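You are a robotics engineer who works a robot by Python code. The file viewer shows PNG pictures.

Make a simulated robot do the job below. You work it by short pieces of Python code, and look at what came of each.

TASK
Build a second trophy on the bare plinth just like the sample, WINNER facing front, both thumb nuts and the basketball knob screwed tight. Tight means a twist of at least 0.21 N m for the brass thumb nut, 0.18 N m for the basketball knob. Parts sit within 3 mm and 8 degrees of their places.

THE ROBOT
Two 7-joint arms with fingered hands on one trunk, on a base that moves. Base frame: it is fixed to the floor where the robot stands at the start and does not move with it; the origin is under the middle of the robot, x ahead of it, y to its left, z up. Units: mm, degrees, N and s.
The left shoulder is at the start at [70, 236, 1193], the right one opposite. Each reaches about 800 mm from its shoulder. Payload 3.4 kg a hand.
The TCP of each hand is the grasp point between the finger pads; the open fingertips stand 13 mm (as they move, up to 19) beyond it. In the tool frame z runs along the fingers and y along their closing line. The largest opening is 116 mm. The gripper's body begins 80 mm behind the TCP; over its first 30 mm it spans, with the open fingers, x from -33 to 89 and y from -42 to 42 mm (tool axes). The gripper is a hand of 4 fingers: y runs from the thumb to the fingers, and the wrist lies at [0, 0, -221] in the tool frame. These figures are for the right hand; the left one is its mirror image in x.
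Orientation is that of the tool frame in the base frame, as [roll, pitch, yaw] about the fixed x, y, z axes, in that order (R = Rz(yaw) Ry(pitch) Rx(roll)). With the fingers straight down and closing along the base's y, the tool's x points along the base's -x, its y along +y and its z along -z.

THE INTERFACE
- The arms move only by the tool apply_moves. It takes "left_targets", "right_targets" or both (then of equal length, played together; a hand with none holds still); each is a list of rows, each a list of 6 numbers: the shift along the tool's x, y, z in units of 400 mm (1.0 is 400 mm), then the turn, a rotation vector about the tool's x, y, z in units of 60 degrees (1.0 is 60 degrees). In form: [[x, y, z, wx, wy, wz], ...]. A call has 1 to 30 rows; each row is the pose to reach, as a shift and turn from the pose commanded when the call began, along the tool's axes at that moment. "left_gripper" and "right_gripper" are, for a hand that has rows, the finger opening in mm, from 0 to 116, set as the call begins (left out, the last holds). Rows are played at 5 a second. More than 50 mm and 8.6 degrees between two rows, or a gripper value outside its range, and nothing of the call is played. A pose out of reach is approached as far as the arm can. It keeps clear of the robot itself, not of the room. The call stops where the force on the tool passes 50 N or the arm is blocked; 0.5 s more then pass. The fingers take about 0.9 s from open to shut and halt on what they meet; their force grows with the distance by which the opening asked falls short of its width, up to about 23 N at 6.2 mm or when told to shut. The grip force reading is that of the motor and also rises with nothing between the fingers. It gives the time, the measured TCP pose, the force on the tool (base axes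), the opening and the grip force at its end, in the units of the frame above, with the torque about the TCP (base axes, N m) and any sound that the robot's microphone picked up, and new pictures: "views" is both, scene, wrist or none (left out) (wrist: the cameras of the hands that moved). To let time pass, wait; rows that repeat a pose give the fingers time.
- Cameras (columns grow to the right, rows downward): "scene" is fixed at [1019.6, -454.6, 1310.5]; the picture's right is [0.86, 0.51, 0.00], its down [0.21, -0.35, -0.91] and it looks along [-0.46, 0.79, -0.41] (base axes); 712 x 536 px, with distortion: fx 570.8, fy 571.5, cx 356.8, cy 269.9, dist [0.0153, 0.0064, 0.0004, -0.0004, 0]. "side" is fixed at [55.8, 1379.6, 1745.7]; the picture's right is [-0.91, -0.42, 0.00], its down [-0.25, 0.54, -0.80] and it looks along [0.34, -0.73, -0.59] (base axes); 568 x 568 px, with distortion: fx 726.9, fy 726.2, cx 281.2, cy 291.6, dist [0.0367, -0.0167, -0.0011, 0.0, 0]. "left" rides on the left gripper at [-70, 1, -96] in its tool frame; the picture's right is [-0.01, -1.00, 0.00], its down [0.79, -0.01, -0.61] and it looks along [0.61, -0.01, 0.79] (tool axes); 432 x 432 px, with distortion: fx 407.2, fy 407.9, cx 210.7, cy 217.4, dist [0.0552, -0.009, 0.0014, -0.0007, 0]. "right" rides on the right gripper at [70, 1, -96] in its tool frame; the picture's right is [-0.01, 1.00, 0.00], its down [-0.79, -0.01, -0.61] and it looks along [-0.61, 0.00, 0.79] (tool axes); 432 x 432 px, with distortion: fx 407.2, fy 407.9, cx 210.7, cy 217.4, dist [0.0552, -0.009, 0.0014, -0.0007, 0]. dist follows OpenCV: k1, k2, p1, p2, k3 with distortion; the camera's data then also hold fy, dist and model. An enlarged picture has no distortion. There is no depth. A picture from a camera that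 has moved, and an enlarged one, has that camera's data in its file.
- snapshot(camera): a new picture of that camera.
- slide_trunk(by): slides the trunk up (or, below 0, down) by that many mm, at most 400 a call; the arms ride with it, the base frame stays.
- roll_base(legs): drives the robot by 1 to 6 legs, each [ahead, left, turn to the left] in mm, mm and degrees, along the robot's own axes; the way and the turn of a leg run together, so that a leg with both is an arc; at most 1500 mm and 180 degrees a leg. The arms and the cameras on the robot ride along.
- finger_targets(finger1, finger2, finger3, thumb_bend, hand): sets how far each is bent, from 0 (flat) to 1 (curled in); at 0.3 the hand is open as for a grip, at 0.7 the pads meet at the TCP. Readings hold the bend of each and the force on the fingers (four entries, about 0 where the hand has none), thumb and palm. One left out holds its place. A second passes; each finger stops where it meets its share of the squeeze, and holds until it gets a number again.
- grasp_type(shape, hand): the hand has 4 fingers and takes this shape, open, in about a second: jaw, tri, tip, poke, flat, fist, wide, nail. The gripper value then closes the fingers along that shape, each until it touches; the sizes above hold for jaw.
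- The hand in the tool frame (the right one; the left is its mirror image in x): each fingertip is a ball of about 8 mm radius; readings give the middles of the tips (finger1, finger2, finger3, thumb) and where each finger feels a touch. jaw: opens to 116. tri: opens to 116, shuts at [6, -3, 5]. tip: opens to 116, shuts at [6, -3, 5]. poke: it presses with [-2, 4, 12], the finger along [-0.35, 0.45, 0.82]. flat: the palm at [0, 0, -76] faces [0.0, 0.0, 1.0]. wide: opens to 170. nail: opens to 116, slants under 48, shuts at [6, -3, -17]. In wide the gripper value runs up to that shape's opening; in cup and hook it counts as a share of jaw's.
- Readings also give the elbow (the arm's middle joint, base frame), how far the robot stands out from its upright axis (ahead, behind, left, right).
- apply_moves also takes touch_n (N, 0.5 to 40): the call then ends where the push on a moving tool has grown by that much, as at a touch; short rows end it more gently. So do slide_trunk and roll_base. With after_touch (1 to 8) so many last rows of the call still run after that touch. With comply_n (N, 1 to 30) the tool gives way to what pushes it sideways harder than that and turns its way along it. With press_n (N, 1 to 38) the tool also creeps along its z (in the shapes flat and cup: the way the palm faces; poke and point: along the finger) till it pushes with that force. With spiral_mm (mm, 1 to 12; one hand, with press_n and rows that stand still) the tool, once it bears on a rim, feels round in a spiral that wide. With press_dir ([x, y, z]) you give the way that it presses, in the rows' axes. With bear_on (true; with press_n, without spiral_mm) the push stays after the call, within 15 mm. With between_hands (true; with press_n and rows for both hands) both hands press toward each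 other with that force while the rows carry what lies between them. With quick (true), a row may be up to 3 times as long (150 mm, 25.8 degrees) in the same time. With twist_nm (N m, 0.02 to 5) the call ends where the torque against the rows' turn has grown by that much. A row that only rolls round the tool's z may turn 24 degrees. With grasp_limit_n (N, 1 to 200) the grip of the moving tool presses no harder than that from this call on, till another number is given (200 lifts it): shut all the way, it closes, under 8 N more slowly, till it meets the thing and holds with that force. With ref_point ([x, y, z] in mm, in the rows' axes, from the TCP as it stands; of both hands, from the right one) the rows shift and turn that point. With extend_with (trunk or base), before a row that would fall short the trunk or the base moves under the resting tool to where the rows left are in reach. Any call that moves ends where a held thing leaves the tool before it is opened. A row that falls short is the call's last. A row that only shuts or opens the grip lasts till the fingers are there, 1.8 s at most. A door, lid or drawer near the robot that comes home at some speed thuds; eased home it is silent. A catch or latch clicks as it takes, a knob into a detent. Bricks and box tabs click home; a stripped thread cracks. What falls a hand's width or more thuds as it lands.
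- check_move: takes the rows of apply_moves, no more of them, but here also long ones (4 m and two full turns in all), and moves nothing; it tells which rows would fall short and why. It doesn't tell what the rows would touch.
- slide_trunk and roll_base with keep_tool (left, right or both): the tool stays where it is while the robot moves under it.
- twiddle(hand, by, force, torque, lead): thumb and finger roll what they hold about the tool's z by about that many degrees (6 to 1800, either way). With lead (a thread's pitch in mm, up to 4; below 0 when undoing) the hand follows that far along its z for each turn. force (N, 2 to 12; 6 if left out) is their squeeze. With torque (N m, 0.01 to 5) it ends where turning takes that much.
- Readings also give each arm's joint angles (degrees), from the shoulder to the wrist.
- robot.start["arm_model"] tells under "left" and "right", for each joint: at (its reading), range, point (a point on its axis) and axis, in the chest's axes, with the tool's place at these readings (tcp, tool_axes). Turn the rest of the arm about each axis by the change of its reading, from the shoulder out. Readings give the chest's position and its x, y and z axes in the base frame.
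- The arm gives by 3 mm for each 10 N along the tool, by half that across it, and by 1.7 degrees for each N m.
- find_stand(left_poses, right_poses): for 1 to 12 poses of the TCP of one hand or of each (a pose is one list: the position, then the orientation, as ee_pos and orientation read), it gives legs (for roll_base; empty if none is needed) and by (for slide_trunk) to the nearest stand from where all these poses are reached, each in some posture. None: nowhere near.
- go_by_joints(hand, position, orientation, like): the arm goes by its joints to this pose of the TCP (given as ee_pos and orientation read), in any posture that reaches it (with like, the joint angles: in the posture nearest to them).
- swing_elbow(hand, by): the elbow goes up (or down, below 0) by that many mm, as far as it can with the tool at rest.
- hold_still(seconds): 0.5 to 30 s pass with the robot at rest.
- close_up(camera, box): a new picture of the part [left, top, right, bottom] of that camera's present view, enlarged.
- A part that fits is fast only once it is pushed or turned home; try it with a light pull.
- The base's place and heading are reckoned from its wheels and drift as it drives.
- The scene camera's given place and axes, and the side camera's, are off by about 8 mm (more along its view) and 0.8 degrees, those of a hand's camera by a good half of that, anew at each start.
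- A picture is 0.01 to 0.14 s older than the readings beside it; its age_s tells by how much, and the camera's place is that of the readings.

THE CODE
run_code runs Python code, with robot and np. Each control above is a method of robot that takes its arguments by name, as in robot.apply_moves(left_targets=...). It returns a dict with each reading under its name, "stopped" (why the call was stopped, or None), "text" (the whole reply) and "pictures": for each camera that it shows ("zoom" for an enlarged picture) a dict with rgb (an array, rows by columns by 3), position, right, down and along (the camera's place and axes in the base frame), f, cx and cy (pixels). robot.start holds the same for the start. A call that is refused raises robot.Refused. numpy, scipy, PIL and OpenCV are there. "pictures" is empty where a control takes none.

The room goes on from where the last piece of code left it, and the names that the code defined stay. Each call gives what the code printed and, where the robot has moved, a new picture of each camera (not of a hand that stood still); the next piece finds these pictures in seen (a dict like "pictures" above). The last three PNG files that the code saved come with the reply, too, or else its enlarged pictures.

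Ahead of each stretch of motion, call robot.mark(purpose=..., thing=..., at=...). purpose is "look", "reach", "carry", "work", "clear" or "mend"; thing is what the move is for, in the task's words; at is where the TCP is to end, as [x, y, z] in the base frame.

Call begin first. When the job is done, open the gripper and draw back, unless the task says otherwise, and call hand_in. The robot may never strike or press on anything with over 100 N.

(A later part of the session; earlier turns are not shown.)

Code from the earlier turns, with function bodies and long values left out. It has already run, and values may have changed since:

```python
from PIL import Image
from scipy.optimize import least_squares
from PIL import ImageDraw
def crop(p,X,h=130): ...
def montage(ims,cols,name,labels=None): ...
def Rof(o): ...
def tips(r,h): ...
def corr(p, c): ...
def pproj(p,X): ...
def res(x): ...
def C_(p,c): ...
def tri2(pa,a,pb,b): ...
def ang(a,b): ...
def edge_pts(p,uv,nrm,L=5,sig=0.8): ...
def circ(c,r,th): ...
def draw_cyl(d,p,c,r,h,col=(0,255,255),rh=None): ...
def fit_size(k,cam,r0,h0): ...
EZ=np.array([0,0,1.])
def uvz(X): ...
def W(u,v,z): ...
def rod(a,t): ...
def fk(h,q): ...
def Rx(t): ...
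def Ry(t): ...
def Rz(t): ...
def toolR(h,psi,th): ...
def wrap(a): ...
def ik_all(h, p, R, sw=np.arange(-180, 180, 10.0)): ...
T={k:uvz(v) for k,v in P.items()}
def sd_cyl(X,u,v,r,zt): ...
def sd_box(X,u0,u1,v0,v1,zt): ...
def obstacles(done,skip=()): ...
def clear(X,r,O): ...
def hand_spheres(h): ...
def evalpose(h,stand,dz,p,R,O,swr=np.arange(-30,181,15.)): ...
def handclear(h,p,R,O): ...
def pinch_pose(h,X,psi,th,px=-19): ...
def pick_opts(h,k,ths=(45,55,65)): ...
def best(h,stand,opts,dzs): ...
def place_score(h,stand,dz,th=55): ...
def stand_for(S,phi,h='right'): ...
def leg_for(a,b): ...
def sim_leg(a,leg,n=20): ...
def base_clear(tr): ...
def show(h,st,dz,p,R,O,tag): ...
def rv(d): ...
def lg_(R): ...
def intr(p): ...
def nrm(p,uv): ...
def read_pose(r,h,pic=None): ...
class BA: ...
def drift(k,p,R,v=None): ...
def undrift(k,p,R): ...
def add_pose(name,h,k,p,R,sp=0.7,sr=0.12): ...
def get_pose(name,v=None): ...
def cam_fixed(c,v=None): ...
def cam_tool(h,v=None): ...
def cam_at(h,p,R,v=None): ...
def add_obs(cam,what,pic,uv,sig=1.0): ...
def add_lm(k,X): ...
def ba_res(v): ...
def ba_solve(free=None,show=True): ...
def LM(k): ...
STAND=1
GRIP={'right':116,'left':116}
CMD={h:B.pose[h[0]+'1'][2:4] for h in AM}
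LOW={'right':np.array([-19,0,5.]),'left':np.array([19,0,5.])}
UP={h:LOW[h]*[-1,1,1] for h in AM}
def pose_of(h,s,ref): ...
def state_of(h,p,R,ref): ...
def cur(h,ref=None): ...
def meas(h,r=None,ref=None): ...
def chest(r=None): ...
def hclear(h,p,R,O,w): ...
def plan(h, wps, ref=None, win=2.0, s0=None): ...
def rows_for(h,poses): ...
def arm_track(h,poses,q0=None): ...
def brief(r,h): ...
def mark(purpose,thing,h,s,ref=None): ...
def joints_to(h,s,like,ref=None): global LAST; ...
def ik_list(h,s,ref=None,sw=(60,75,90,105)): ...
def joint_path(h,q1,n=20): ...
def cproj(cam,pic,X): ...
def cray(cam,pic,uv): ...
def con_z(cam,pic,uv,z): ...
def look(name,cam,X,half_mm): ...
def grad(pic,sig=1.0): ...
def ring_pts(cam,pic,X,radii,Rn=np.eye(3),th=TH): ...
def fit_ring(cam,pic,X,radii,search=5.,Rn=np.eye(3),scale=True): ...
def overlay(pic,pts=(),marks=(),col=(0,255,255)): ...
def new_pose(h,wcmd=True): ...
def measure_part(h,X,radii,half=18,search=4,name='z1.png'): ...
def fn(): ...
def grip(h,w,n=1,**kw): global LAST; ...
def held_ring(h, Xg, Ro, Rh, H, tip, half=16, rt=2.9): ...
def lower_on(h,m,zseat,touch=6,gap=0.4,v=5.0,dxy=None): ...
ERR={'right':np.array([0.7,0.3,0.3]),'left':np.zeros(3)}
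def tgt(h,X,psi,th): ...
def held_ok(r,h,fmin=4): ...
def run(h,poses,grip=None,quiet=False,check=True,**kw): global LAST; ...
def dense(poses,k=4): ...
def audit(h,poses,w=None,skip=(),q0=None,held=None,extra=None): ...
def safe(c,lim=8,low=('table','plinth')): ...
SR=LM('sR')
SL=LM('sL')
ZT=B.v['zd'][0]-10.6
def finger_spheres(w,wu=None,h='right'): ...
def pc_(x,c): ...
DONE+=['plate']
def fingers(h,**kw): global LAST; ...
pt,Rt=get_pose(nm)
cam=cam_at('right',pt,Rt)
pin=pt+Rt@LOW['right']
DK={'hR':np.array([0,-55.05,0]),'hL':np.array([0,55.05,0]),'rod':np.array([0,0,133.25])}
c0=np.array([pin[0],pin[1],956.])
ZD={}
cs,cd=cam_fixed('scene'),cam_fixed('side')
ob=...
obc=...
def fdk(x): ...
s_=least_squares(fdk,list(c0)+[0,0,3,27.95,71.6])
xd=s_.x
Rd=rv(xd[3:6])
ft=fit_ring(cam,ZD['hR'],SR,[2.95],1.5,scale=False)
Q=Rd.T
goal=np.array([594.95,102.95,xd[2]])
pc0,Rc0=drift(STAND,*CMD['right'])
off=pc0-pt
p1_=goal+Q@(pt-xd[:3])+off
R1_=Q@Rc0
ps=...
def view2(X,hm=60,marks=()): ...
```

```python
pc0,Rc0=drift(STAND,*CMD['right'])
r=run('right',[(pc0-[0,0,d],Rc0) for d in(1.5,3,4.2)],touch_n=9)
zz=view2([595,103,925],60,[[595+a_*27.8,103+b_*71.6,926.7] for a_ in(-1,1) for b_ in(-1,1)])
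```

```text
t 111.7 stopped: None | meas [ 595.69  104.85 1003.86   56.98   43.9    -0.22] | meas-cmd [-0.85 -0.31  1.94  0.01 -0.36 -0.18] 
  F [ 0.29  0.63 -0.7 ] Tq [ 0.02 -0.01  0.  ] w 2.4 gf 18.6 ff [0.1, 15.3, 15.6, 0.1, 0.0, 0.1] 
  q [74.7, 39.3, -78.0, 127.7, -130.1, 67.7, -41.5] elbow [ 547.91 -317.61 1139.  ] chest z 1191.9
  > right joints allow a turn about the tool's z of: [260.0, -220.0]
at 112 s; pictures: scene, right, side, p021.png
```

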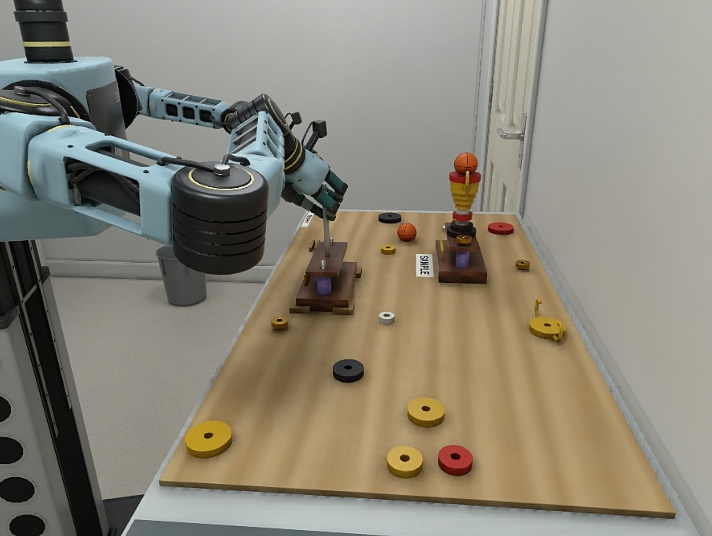

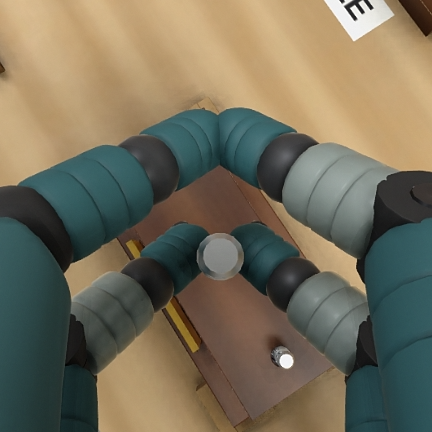

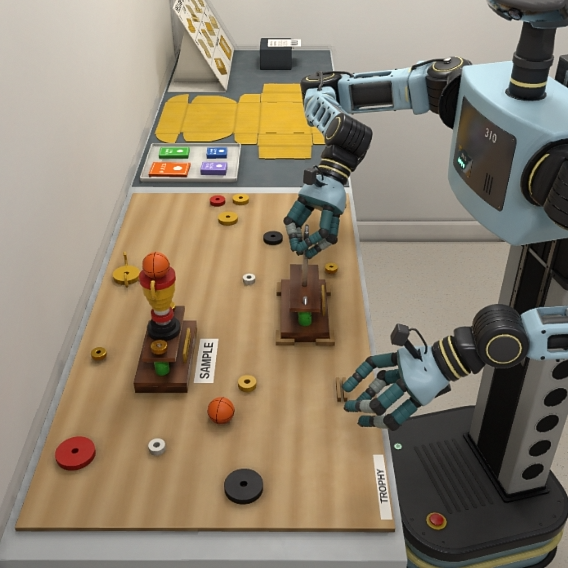

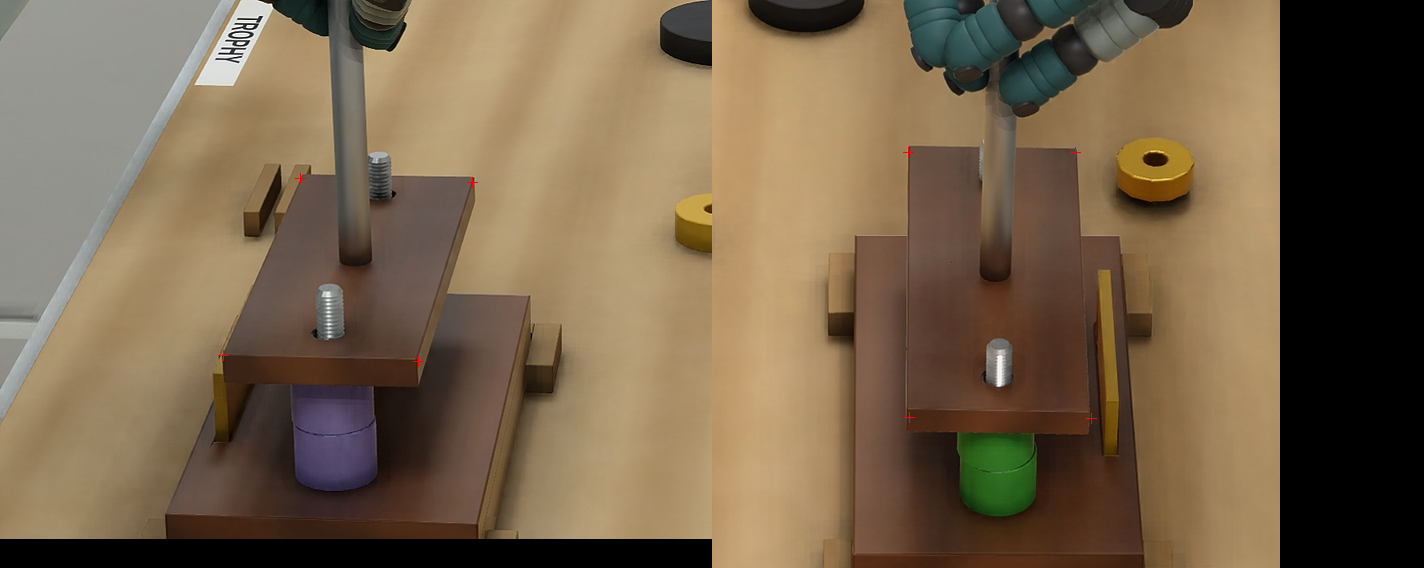

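```python
mark('clear','deck with the rod','right',cur('right'));r=grip('right',44);DONE+=['deck']
CMD['right']=(CMD['right'][0]+[0,0,1.0],CMD['right'][1])
s=cur('right',UP['right']);print(s)
hov=tgt('right',[T['nut1'][0],T['nut1'][1],915],45,0)
ps=plan('right',[((s[0]-38,s[1]-58,s[2]-2,57,42),30),((hov[0]+5,hov[1]+10,985,48,12),42),(hov,36)],UP['right'])
safe(audit('right',ps,w=44),8)
mark('reach','thumb nut','right',[T['nut1'][0],T['nut1'][1],869,45,0],UP['right'])
r=run('right',ps)
zz=view2([595,103,925],60,[[595+a_*27.8,103+b_*71.6,926.7] for a_ in(-1,1) for b_ in(-1,1)])
```

```text
t 112.7 stopped: None | meas [ 595.68  104.64 1003.76   56.88   43.9    -0.22] | meas-cmd [-0.86 -0.52  1.84 -0.09 -0.36 -0.18] 
  F [-1.49  0.36  0.5 ] Tq [-0.01  0.04  0.  ] w 44.3 gf 0.0 ff [0.1, 0.1, 0.0, 0.0, 0.0, 0.0] 
  q [74.7, 39.3, -78.0, 127.7, -130.1, 67.8, -41.5] elbow [ 547.91 -317.61 1139.  ] chest z 1191.9
  > right joints allow a turn about the tool's z of: [260.0, -220.0]
  tips [[18.8, 29.5, 4.8], [-19.4, 31.2, 3.9], [-19.4, -30.1, 3.9], [18.5, -30.4, 4.1]] None
[ 611.36  127.99 1029.45   56.97   44.26   -0.04]
rows 11 hand: rod 16.6 (row 1.2), nut1 36.7 (row 10.0), table 47.2 (row 10.0), sR 52.6 (row 2.2), plinth 54.2 (row 10.0)
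  arm clear 134, joint margin 2, D 246..305, end q [  68.   48.  -79.  131. -105.   95.  -39.] sw 78.0
t 115.3 stopped: None | meas [507.75 -69.92 913.61  45.09  -0.2    0.  ] | meas-cmd [-0.58  0.19 -0.89  0.09 -0.2   0.  ] 
  F [ 0.41 -0.3   0.6 ] Tq [-0.    0.01  0.  ] w 44.1 gf 0.1 ff [0.0, 0.0, 0.0, 0.1, 0.0, 0.0] 
  q [71.7, 49.4, -82.8, 131.9, -103.2, 92.9, -38.5] elbow [ 527.42 -365.54 1131.8 ] chest z 1191.9
  > right joints allow a turn about the tool's z of: [220.0, -130.0]
at 115 s; pictures: scene, right, side, p022.png
```

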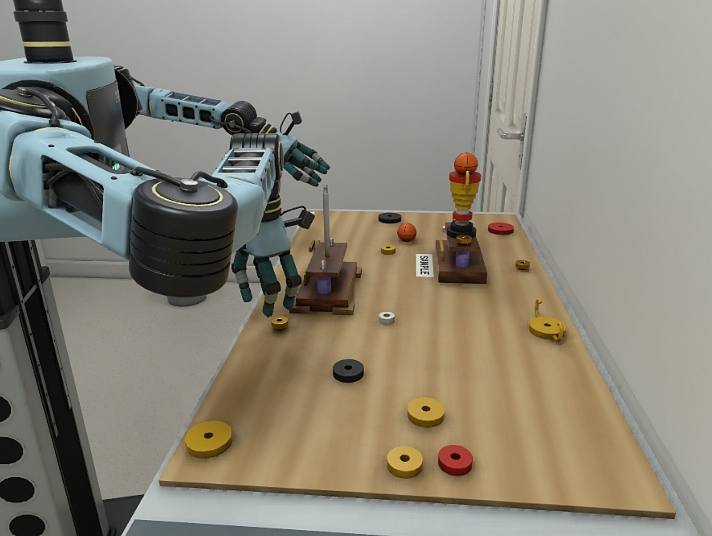

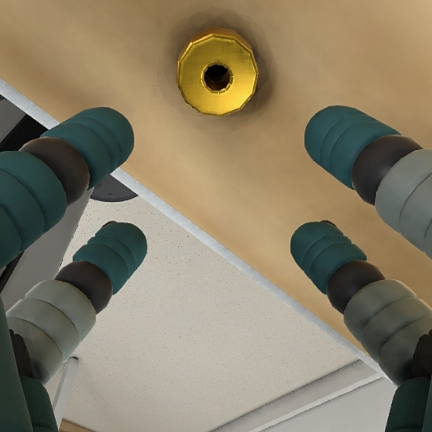

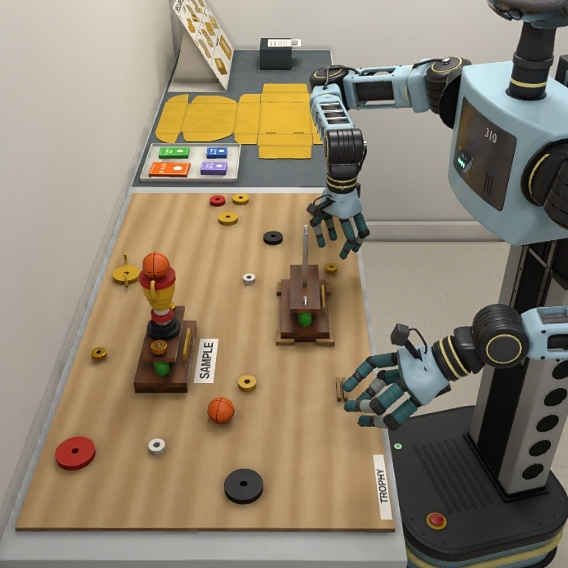

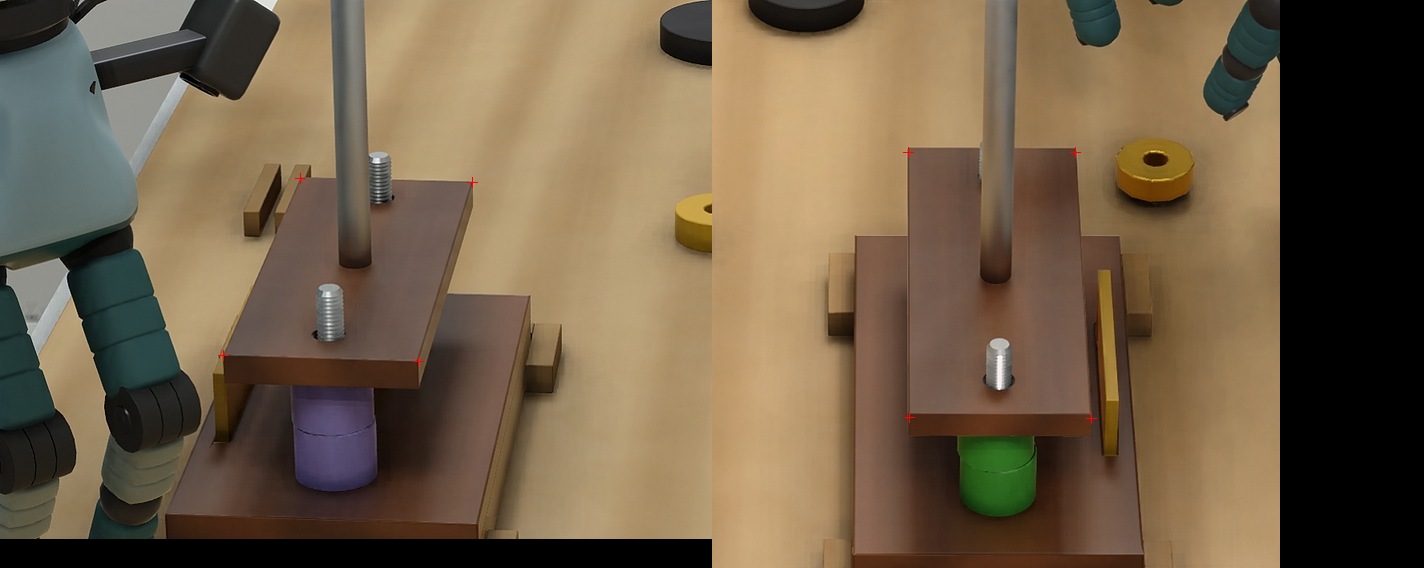

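```python
r=robot.grasp_type(shape='tip',hand='right');LAST=r;brief(r,'right');print(r['right_fingertips'],r['right_bend'],r['right_shape']);GRIP['right']=116
```

```text
t 116.2 stopped: None | meas [507.81 -70.04 913.67  45.09  -0.1    0.  ] | meas-cmd [-0.53  0.07 -0.83  0.09 -0.1   0.  ] 
  F [-0.13 -0.05 -0.9 ] Tq [-0.04  0.02 -0.01] w 115.7 gf 0.2 ff [0.0, 0.0, 0.1, 0.0, 0.0, 0.0] 
  q [71.7, 49.4, -82.8, 131.9, -103.3, 92.9, -38.5] elbow [ 528.21 -363.6  1134.7 ] chest z 1191.9
[[18.6, 64.3, 4.8], [-18.5, 64.8, 4.1], [-18.5, -65.3, 5.5], [18.9, -66.6, 5.2]] [0.31, 0.31, 0.31, 0.28] tip
at 116 s; pictures: scene, right, side
```

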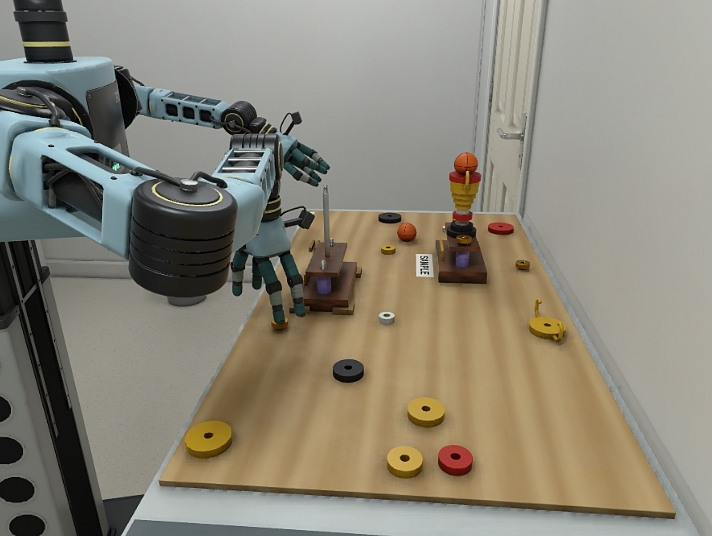

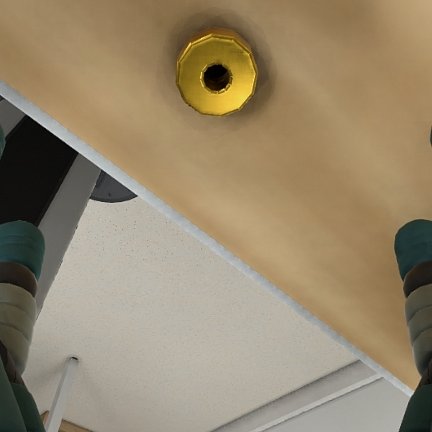

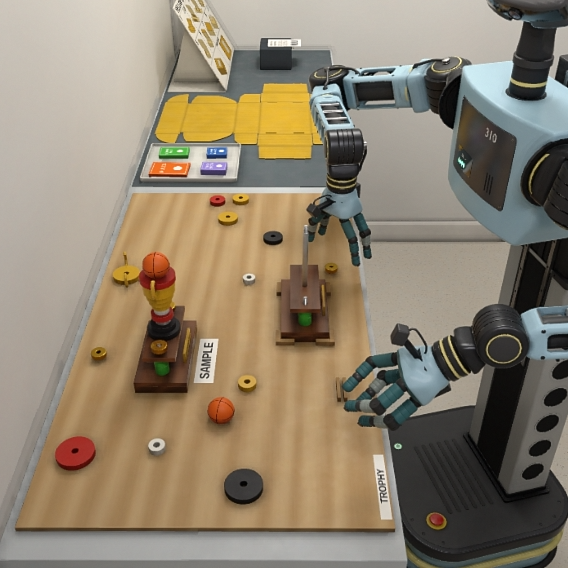

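```python
g=tgt('right',[T['nut1'][0],T['nut1'][1],891],45,0)
r=run('right',plan('right',[(g,3)],UP['right']),grip=42);print(r['right_fingertips'],r['right_bend'])
```

```text
t 120.0 stopped: None | meas [507.77 -70.14 891.47  45.09  -0.1    0.  ] | meas-cmd [-0.57 -0.02  0.97  0.09 -0.1   0.  ] 
  F [-0.47  0.66  0.8 ] Tq [ 0.02  0.   -0.03] w 41.4 gf 0.1 ff [0.0, 0.0, 0.0, 0.0, 0.0, 0.0] 
  q [69.3, 49.2, -85.1, 130.8, -107.2, 90.7, -38.9] elbow [ 526.65 -363.64 1126.5 ] chest z 1191.9
  > right joints allow a turn about the tool's z of: [220.0, -130.0]
[[19.1, 28.7, 5.6], [-19.0, 28.6, 5.5], [-19.4, -28.2, 4.4], [18.7, -29.5, 4.9]] [0.56, 0.56, 0.56, 0.56]
at 120 s; pictures: scene, right, side
```

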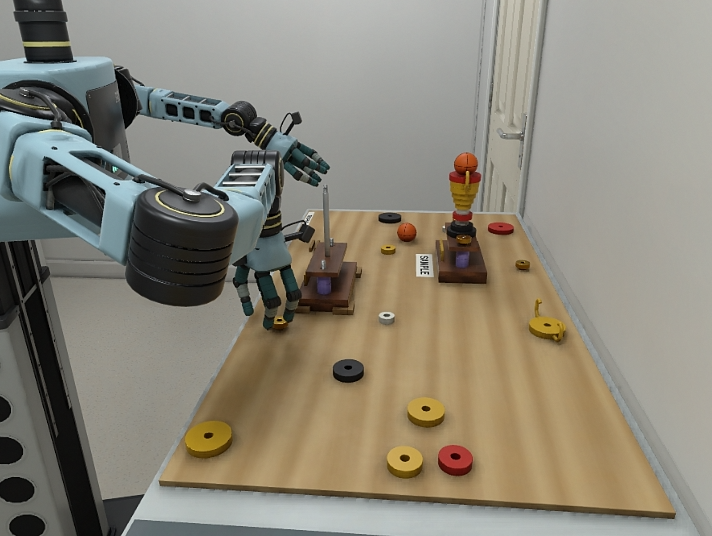

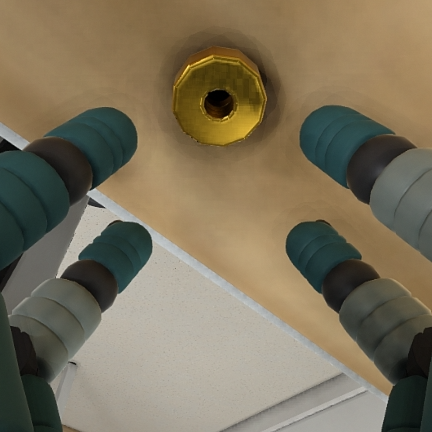

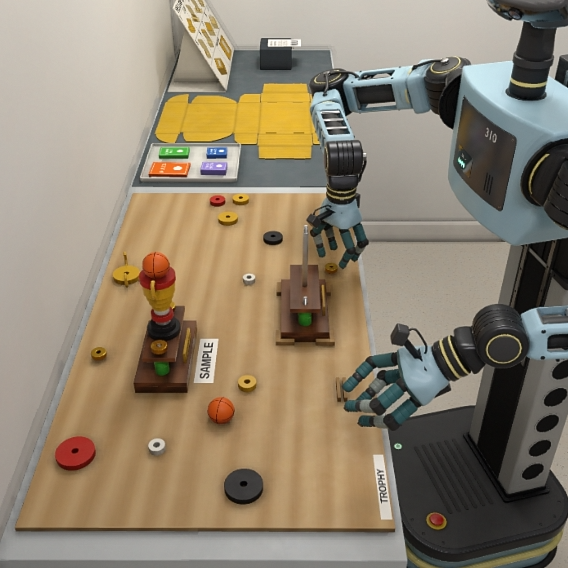

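```python
nm,pic=new_pose('right');pt,Rt=get_pose(nm);cam=cam_at('right',pt,Rt);X=T['nut1'];z=look('right',cam,X,18);f=fit_ring(cam,z,X,[12.8],2.5,scale=False);Xo=con_z(cam,z,f['uv'],X[2])
print(Xo,X,f['radii'],f['ok'],pt+Rt@UP['right'],cur('right',UP['right']));overlay(z,f['pts'],[f['uv']]).save(fn())
g=tgt('right',[X[0],X[1],868.6],-30,0);s=cur('right')
ps=plan('right',[((g[0],g[1],889,-26,0),30),(g,9)],win=1.2)
c=audit('right',ps,w=42);safe(c,5)
r=run('right',ps)
nm,z,f,Xo=measure_part('right',X,[12.8],name=fn())
```

```text
[534.21 -41.96 872.94] [535.21 -42.84 872.94] [12.87] [0.31] [534.11 -42.88 891.5 ] [535.21 -43.24 890.5   45.    -0.     0.  ]
rows 13 hand: table 0.8 (row 12.0), nut1 7.3 (row 11.0), deck 14.0 (row 9.2), plinth 15.9 (row 12.0), sR 36.9 (row 6.8)
  arm clear 108, joint margin 15, D 299..329, end q [  68.   47.  -86.  122. -109.   88.   30.] sw 81.0
t 123.5 stopped: None | meas [534.07 -43.68 867.87 -30.01   0.2   -0.1 ] | meas-cmd [-1.13 -0.44 -0.23 -0.01  0.2  -0.1 ] 
  F [ 0.07 -1.03  0.5 ] Tq [0.01 0.   0.03] w 41.4 gf 0.1 ff [0.0, 0.1, 0.0, 0.1, 0.0, 0.1] 
  q [62.8, 47.3, -81.2, 123.3, -111.8, 90.5, 29.6] elbow [ 520.89 -357.77 1103.  ] chest z 1194.6
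  > right joints allow a turn about the tool's z of: [160.0, -200.0]
radii [13.25] [0.39] seen [535.1  -43.46 872.94] pinch [534.62 -43.72 868.27] part-pinch [0.49 0.26 4.67]
at 124 s; pictures: scene, right, side, p023.png, p024.png
```

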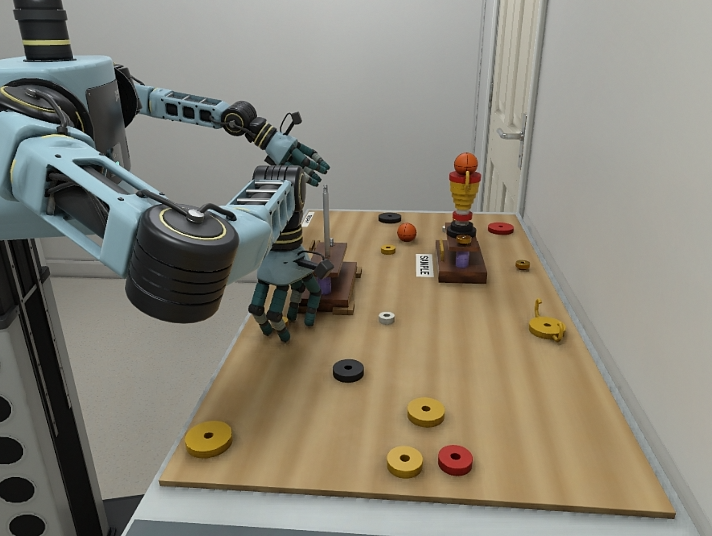

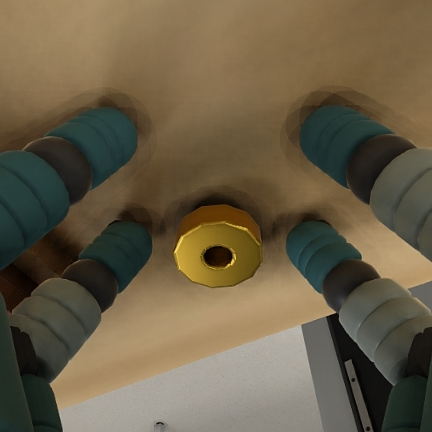

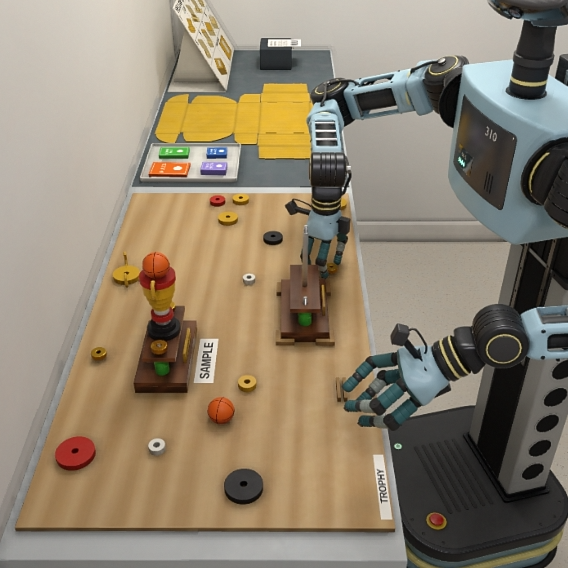

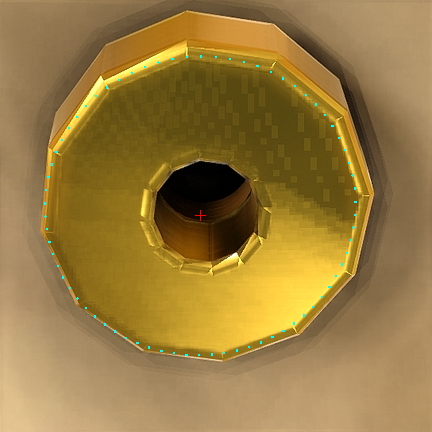

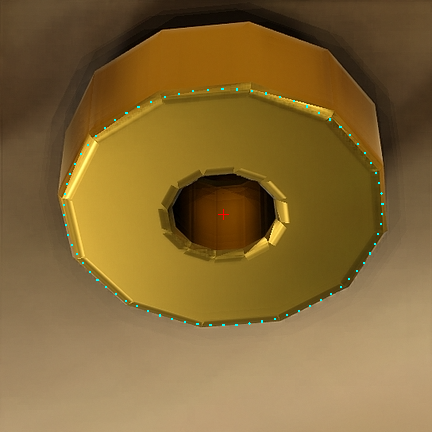

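```python
r=grip('right',0,grasp_limit_n=14);held_ok(r,'right');DONE+=['nut1x'];s=cur('right')
hov=[s[0]+SR[0]-X[0],s[1]+SR[1]-X[1],s[2]+(SR[2]+5-ZT),-30,0]
ps=plan('right',[((s[0],s[1],s[2]+25,-30,0),16),((s[0]+8,s[1]+10,hov[2]+8,-30,0),34),((hov[0]-2,hov[1]-4,hov[2]+10,-30,0),28),(hov,10)])
c=audit('right',ps,w=23,skip=['nut1']);safe(c,6)
mark('carry','thumb nut','right',[SR[0],SR[1],950,-30,0])
r=run('right',ps);held_ok(r,'right')
nm,pic=new_pose('right');pt,Rt=get_pose(nm);cam=cam_at('right',pt,Rt);pin=pt+Rt@LOW['right'];Xg=pin+[0,0,4.6]
z=look('right',cam,Xg-[0,0,8],22);f=fit_ring(cam,z,Xg,[13.2],2.5,scale=False);Xt=con_z(cam,z,f['uv'],Xg[2]);print('nut top',Xt,f['radii'],'pinch',pin,'stud',SR)
ims=[overlay(z,f['pts'],[f['uv'],cproj(cam,z,SR)])]
for c in('scene','side'):
    cf=cam_fixed(c);zz=look(c,cf,Xt,30);ZD[c]=zz;u,v=cproj(cf,zz,Xt-[0,0,10]);ims.append(overlay(zz,np.concatenate([ring_pts(cf,zz,Xt,[13.2])[0][::2],ring_pts(cf,zz,SR,[2.9])[0][::6]])).crop((int(u-108),int(v-108),int(u+108),int(v+108))).resize((432,432),Image.LANCZOS))
montage(ims,3,fn())
```

```text
t 128.7 stopped: None | meas [535.04 -44.68 867.17 -30.01   0.2   -0.1 ] | meas-cmd [-0.16 -1.44 -0.93 -0.01  0.2  -0.1 ] 
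  F [0.44 0.24 0.4 ] Tq [ 0.02  0.01 -0.05] w 8.2 gf 14.3 ff [0.1, 11.4, 11.4, 0.0, 0.0, 0.1] 
  q [62.7, 47.3, -81.2, 123.3, -111.9, 90.4, 29.6] elbow [ 520.89 -357.77 1103.  ] chest z 1194.6
  > right joints allow a turn about the tool's z of: [160.0, -200.0]
  tips [[19.4, 4.7, 3.9], [-19.3, 19.2, 3.7], [-19.8, -18.0, 3.7], [18.9, -6.4, 2.4]] [None, [-18.9, 14.1, 4.1], [-19.3, -12.9, 4.4], None]
rows 10 hand: table 5.0 (row 0.0), rod 10.2 (row 9.0), sR 13.3 (row 9.0), deck 18.5 (row 1.2), plinth 20.5 (row 0.0)
  arm clear 85, joint margin 16, D 321..416, end q [  78.   27.  -79.  100. -100.   98.   26.] sw 78.0
t 131.2 stopped: None | meas [594.69  47.89 955.34 -30.01  -0.    -0.1 ] | meas-cmd [-0.33  0.27 -0.38 -0.01  0.   -0.1 ] 
  F [-0.1   0.49 -0.6 ] Tq [-0.02  0.01 -0.04] w 8.1 gf 13.4 ff [0.0, 11.5, 11.4, 0.0, 0.0, 0.1] 
  q [76.4, 27.4, -76.1, 101.0, -100.6, 99.5, 26.3] elbow [ 561.87 -264.01 1140.7 ] chest z 1192.0
  > right joints allow a turn about the tool's z of: [150.0, -190.0]
nut top [594.1   46.97 960.01] [13.1] pinch [594.59  47.35 955.41] stud [595.03  48.02 941.92]
at 131 s; pictures: scene, right, side, p025.png
```

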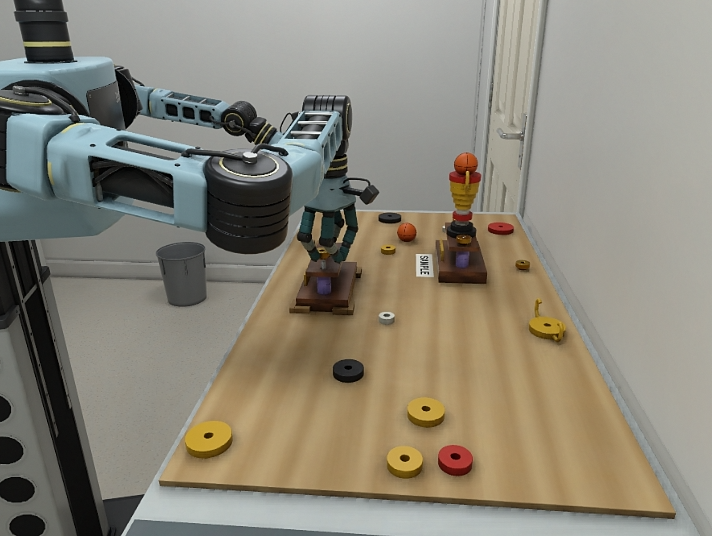

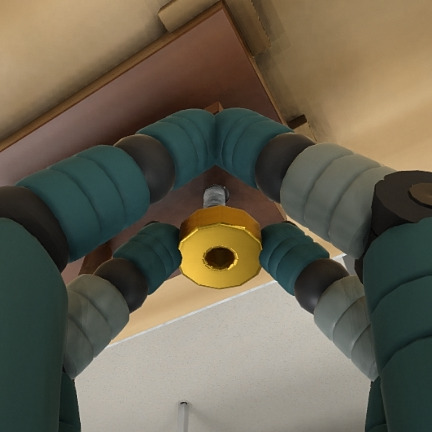

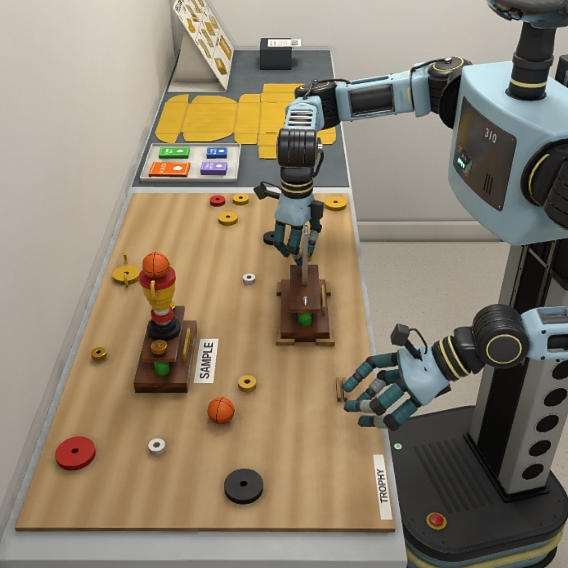

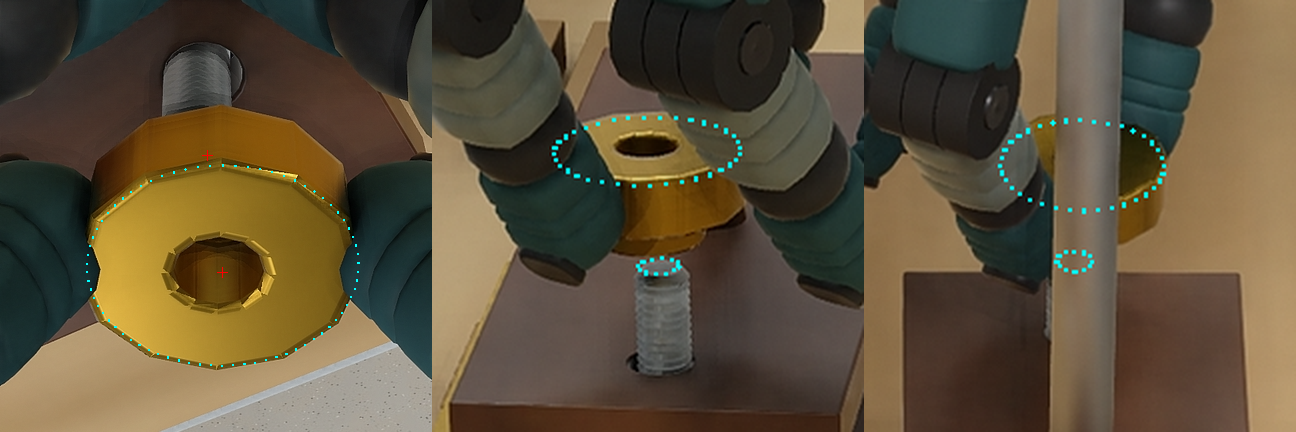

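```python
zN=look('right',cam,Xg-[0,0,4],15.5);im1=Image.fromarray(zN['rgb']).resize((864,864),Image.LANCZOS)
cs=cam_fixed('scene');zS=look('scene',cs,Xt,20);u,v=cproj(cs,zS,Xt-[0,0,14]);bS=(int(u-72),int(v-72),int(u+72),int(v+72));im2=Image.fromarray(zS['rgb']).crop(bS).resize((864,864),Image.LANCZOS)
montage([im1,im2],2,fn());print(bS)
```

```text
(285, 243, 429, 387)
at 133 s; pictures: p026.png
```

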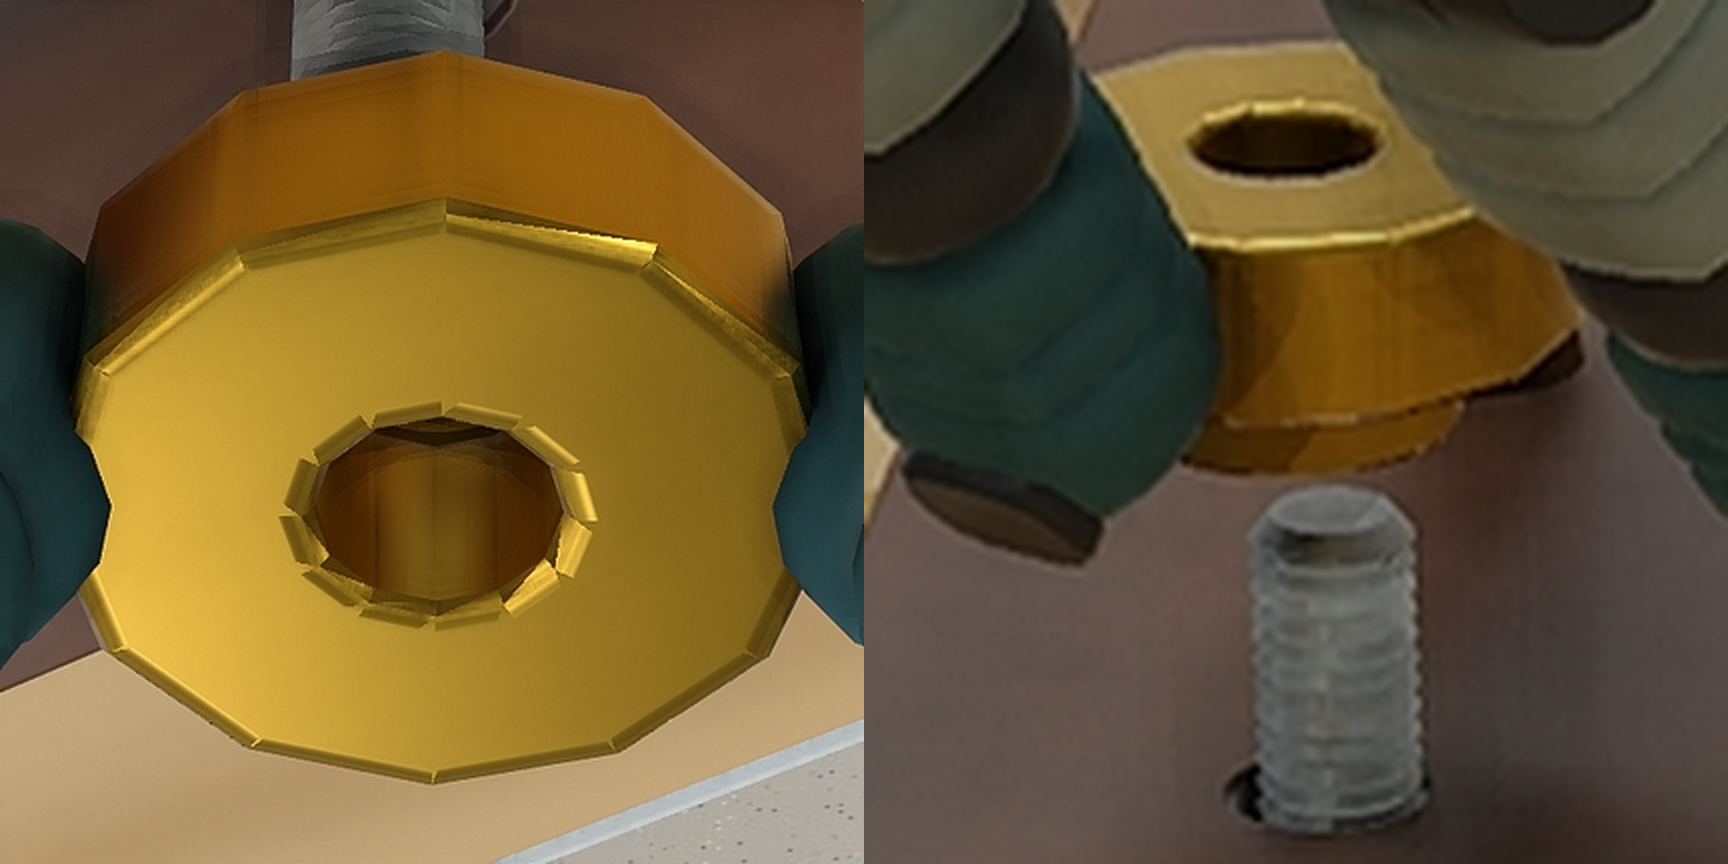

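```python
def fit_nut(cam,z,inner,outer,bottom,x0,psi,extra=()):
    # vertices are given as {index:(col,row)} in a picture enlarged twice; index 0 at the top of the picture, growing to the left
    def mdl(x,i,kind):
        r_,dz={0:(x[6],0),1:(x[7],-0.6),2:(x[7],-x[8])}[kind];a_=np.radians(psi+30*i);return x[:3]+rv(x[3:6])@[r_*np.cos(a_),r_*np.sin(a_),dz]
    def f(x):
        o=[(cproj(cam,z,mdl(x,i,k))-(np.array(uv)-0.5)/2)/1.0 for k,D in enumerate((inner,outer,bottom)) for i,uv in D.items()]
        o+=[(cproj(cm,zz,x[:3]+rv(x[3:6])@np.array(X_,float))-uv)/sg for cm,zz,X_,uv,sg in extra]
        return np.concatenate(o+[[(x[6]-12.85)/0.3,(x[7]-13.45)/0.15,(x[8]-9)/0.5]])
    s_=least_squares(f,list(x0)+[0,0,0,12.85,13.45,9]);print(s_.x,np.sqrt(np.diag(np.linalg.inv(s_.jac.T@s_.jac))),'rms',np.sqrt((s_.fun**2).mean()));return s_.x
inner={0:(447,229),1:(243,264),2:(106,376),4:(122,649),5:(260,739),6:(435,771),7:(611,739),8:(751,653),10:(780,376),11:(651,266)}
outer={0:(446,198),1:(238,238),2:(86,358),11:(657,244),10:(803,362),5:(252,747),6:(436,784),7:(617,750),8:(768,657)}
bottom={0:(447,50),1:(243,91),2:(101,203),11:(646,95),10:(782,211)}
tS=lambda u,v:np.array([bS[0]+(u+.5)/6-.5,bS[1]+(v+.5)/6-.5])
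xn=fit_nut(cam,zN,inner,outer,bottom,Xt,-30)
print('axis',rv(xn[3:6])@EZ,'bottom',xn[:3]+rv(xn[3:6])@[0,0,-13.7],'scene pred',(cproj(cs,zS,xn[:3])-bS[:2])*6)
print('stud by scene',con_z(cs,zS,tS(470,510),SR[2]))
for u_,v_ in[(291,60),(484,40)]: pass
o_,d_=cray(cam,zN,((388-.5)/2,(40-.5)/2));n_=np.cross(d_,EZ);n_/=np.linalg.norm(n_);print('stud off the wrist plane',(SR-o_)@n_,n_)
```

```text
[596.03  46.27 962.44  -0.34  -0.44  -0.78  12.81  13.62   8.52] [0.72 0.4  0.88 0.16 0.15 0.08 0.13 0.13 0.1 ] rms 1.4613547674026917
axis [-0.01  0.01  1.  ] bottom [596.13  46.19 948.74] scene pred [460.45 117.36]
stud by scene [595.51  47.77 941.92]
stud off the wrist plane -0.8222436052567156 [ 0.51  0.86 -0.  ]
at 133 s; pictures: none, as the robot has not moved
```

```python
def fj(x):
    dp,Xn,St=x[:3],x[3:6],np.array([x[6],x[7],SR[2]]);cm=(cam[0]+dp,cam[1]);o_,d_=cray(cm,zN,((388-.5)/2,(40-.5)/2));n_=np.cross(d_,EZ);n_/=np.linalg.norm(n_)
    return np.concatenate([dp/0.5,(cproj(cm,zN,Xn)-cproj(cam,zN,xn[:3]))/1.5,(cproj(cs,zS,Xn)-tS(421,143))/0.6,(cproj(cs,zS,St)-tS(470,510))/0.6,[(St-o_)@n_/0.1,(St[1]-SR[1])/0.4,(Xn[2]-pin[2]-dp[2]-4.9)/0.6]])
s_=least_squares(fj,[0,0,0,*Xt,SR[0],SR[1]]);print(s_.x,np.round(s_.fun,1),np.sqrt(np.diag(np.linalg.inv(s_.jac.T@s_.jac))))
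xj=s_.x;print('stud-nut',xj[6:8]-xj[3:5],'nut-pinch',xj[3:6]-pin-xj[:3],'true-cmd',pin+xj[:3]-cur('right')[:3])
```

```text
[ -0.51  -0.32   0.41 593.93  46.83 960.93 595.5   48.05] [-1.  -0.6  0.8  0.   0.2  0.2  0.3  0.2 -0.6 -0.2  0.1  0.4] [0.29 0.29 0.34 0.18 0.33 0.22 0.18 0.27]
stud-nut [1.57 1.22] nut-pinch [-0.15 -0.2   5.11] true-cmd [-0.95 -0.59  0.1 ]
at 133 s; pictures: none, as the robot has not moved
```

```python
ERR['right']=np.array([-0.8,-0.4,0.2])
s=cur('right');b_=s+[1.57,1.22,0,0,0,0]
ps=[pose_of('right',b_-[0,0,d,0,0,0],LOW['right']) for d in(2,4,5.3,6.5,7.7,8.9,10.1,11.3,12.5,13.7)]
r=run('right',ps,touch_n=3.5);print('sunk',s[2]-cur('right')[2])
def nutview(X,hm=20):
    cs=cam_fixed('scene');zS=look('scene',cs,np.array(X,float),hm);u,v=cproj(cs,zS,np.array(X,float));b=(int(u-72),int(v-72),int(u+72),int(v+72))
    return Image.fromarray(zS['rgb']).crop(b).resize((576,576),Image.LANCZOS),zS,b
im,zS,bS=nutview([595.5,48,941.9]);im.save(fn())
```

```text
t 137.9 stopped: None | meas [594.63  48.49 941.07 -30.01  -0.1    0.  ] | meas-cmd [-1.97 -0.36 -0.95 -0.01 -0.1   0.  ] 
  F [-0.19 -1.12 -0.8 ] Tq [-0.02  0.02  0.  ] w 8.1 gf 13.9 ff [0.0, 12.6, 11.5, 0.0, 0.1, 0.0] 
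  q [75.2, 27.2, -77.2, 100.1, -102.0, 97.9, 25.7] elbow [ 562.47 -263.19 1135.4 ] chest z 1192.0
  > right joints allow a turn about the tool's z of: [150.0, -190.0]
sunk 13.700000000000045
at 138 s; pictures: scene, right, side, p027.png
```

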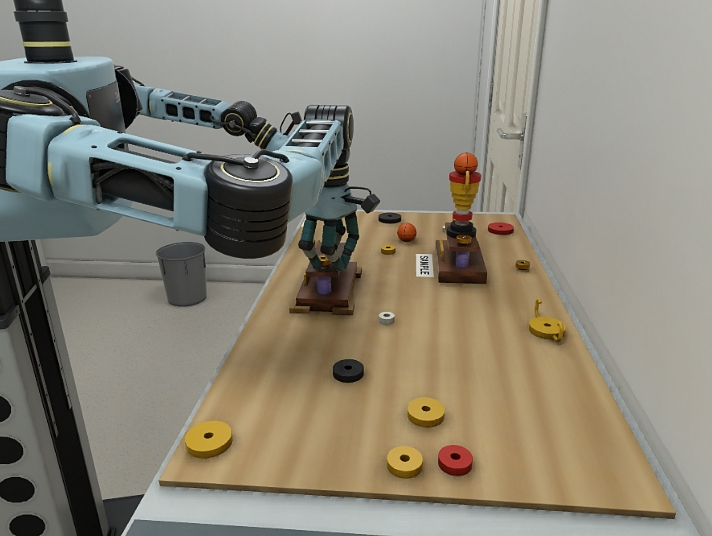

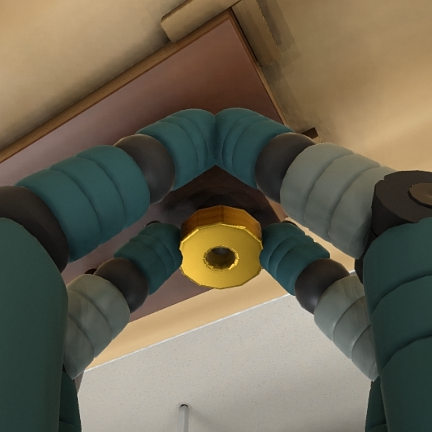

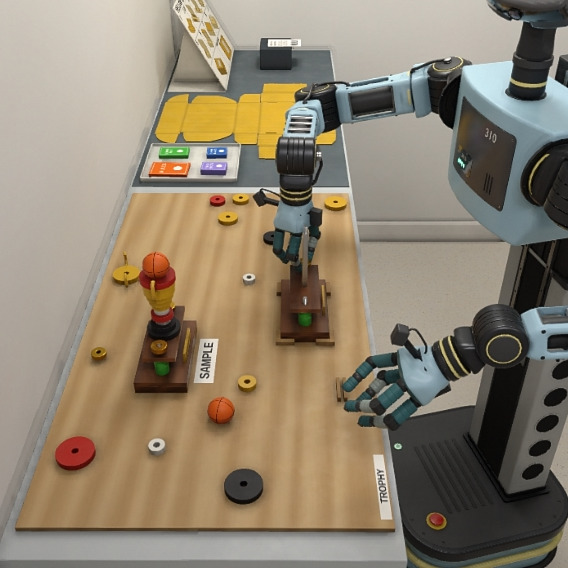

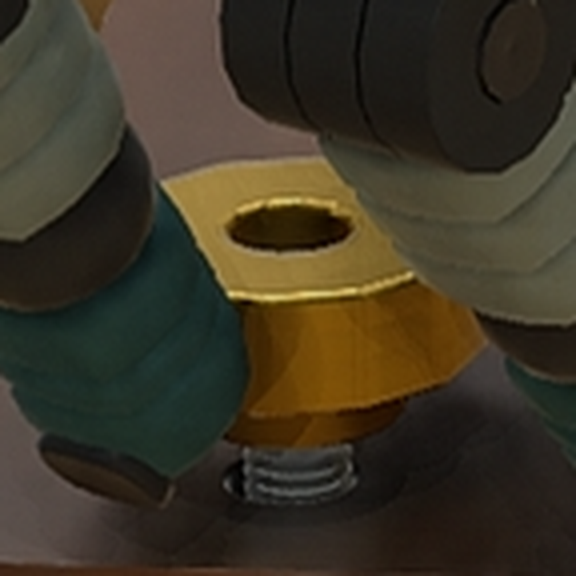

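```python
s=cur('right')
ps=[pose_of('right',s-[0,0,d,0,0,0],LOW['right']) for d in(1.2,2.4,3.6,4.8,6,7.2)]
r=run('right',ps,touch_n=3.5);print('sunk',s[2]-cur('right')[2])
def nut_z(St,zg,name=True):
    cs=cam_fixed('scene');X=np.array([St[0],St[1],zg]);im,zS,b=nutview(X-[0,0,6]);f=fit_ring(cs,zS,X,[4.4],2.5,scale=False);o,d=cray(cs,zS,f['uv']);Xo=o+d*(St[1]-o[1])/d[1]
    dr=ImageDraw.Draw(im)
    for u,v in f['pts'][::3]: dr.ellipse([(u-b[0]+.5)*4-1,(v-b[1]+.5)*4-1,(u-b[0]+.5)*4+1,(v-b[1]+.5)*4+1],fill=(0,255,255))
    if name: im.save(fn())
    print('nut top',Xo,f['ok']);return Xo
SRn=np.array([595.5,48.05,941.9]);nut_z(SRn,cur('right')[2]+5.2)
```

```text
t 141.1 stopped: stopped in row 3 (right hand): the force on the tool changed by as much as was asked; the commanded pose now lies on the row's line, as far along as the tool got | meas [594.75  48.53 940.71 -30.01  -0.2   -0.1 ] | meas-cmd [-1.85 -0.31  0.25 -0.01 -0.2  -0.1 ] 
  F [-0.67 -1.45  2.2 ] Tq [0.01 0.02 0.01] w 8.1 gf 13.6 ff [0.0, 13.1, 11.8, 0.1, 0.0, 0.0] 
  q [75.1, 27.2, -77.2, 99.9, -102.0, 97.8, 25.5] elbow [ 563.46 -261.55 1133.  ] chest z 1192.3
  > right joints allow a turn about the tool's z of: [150.0, -190.0]
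  > stopped in row 3 (right hand): the force on the tool changed by as much as was asked; the commanded pose now lies on the row's line, as far along as the tool got
sunk 1.5600000000000591
nut top [595.3   48.05 946.7 ] [1.]
at 141 s; pictures: scene, side, p028.png
```

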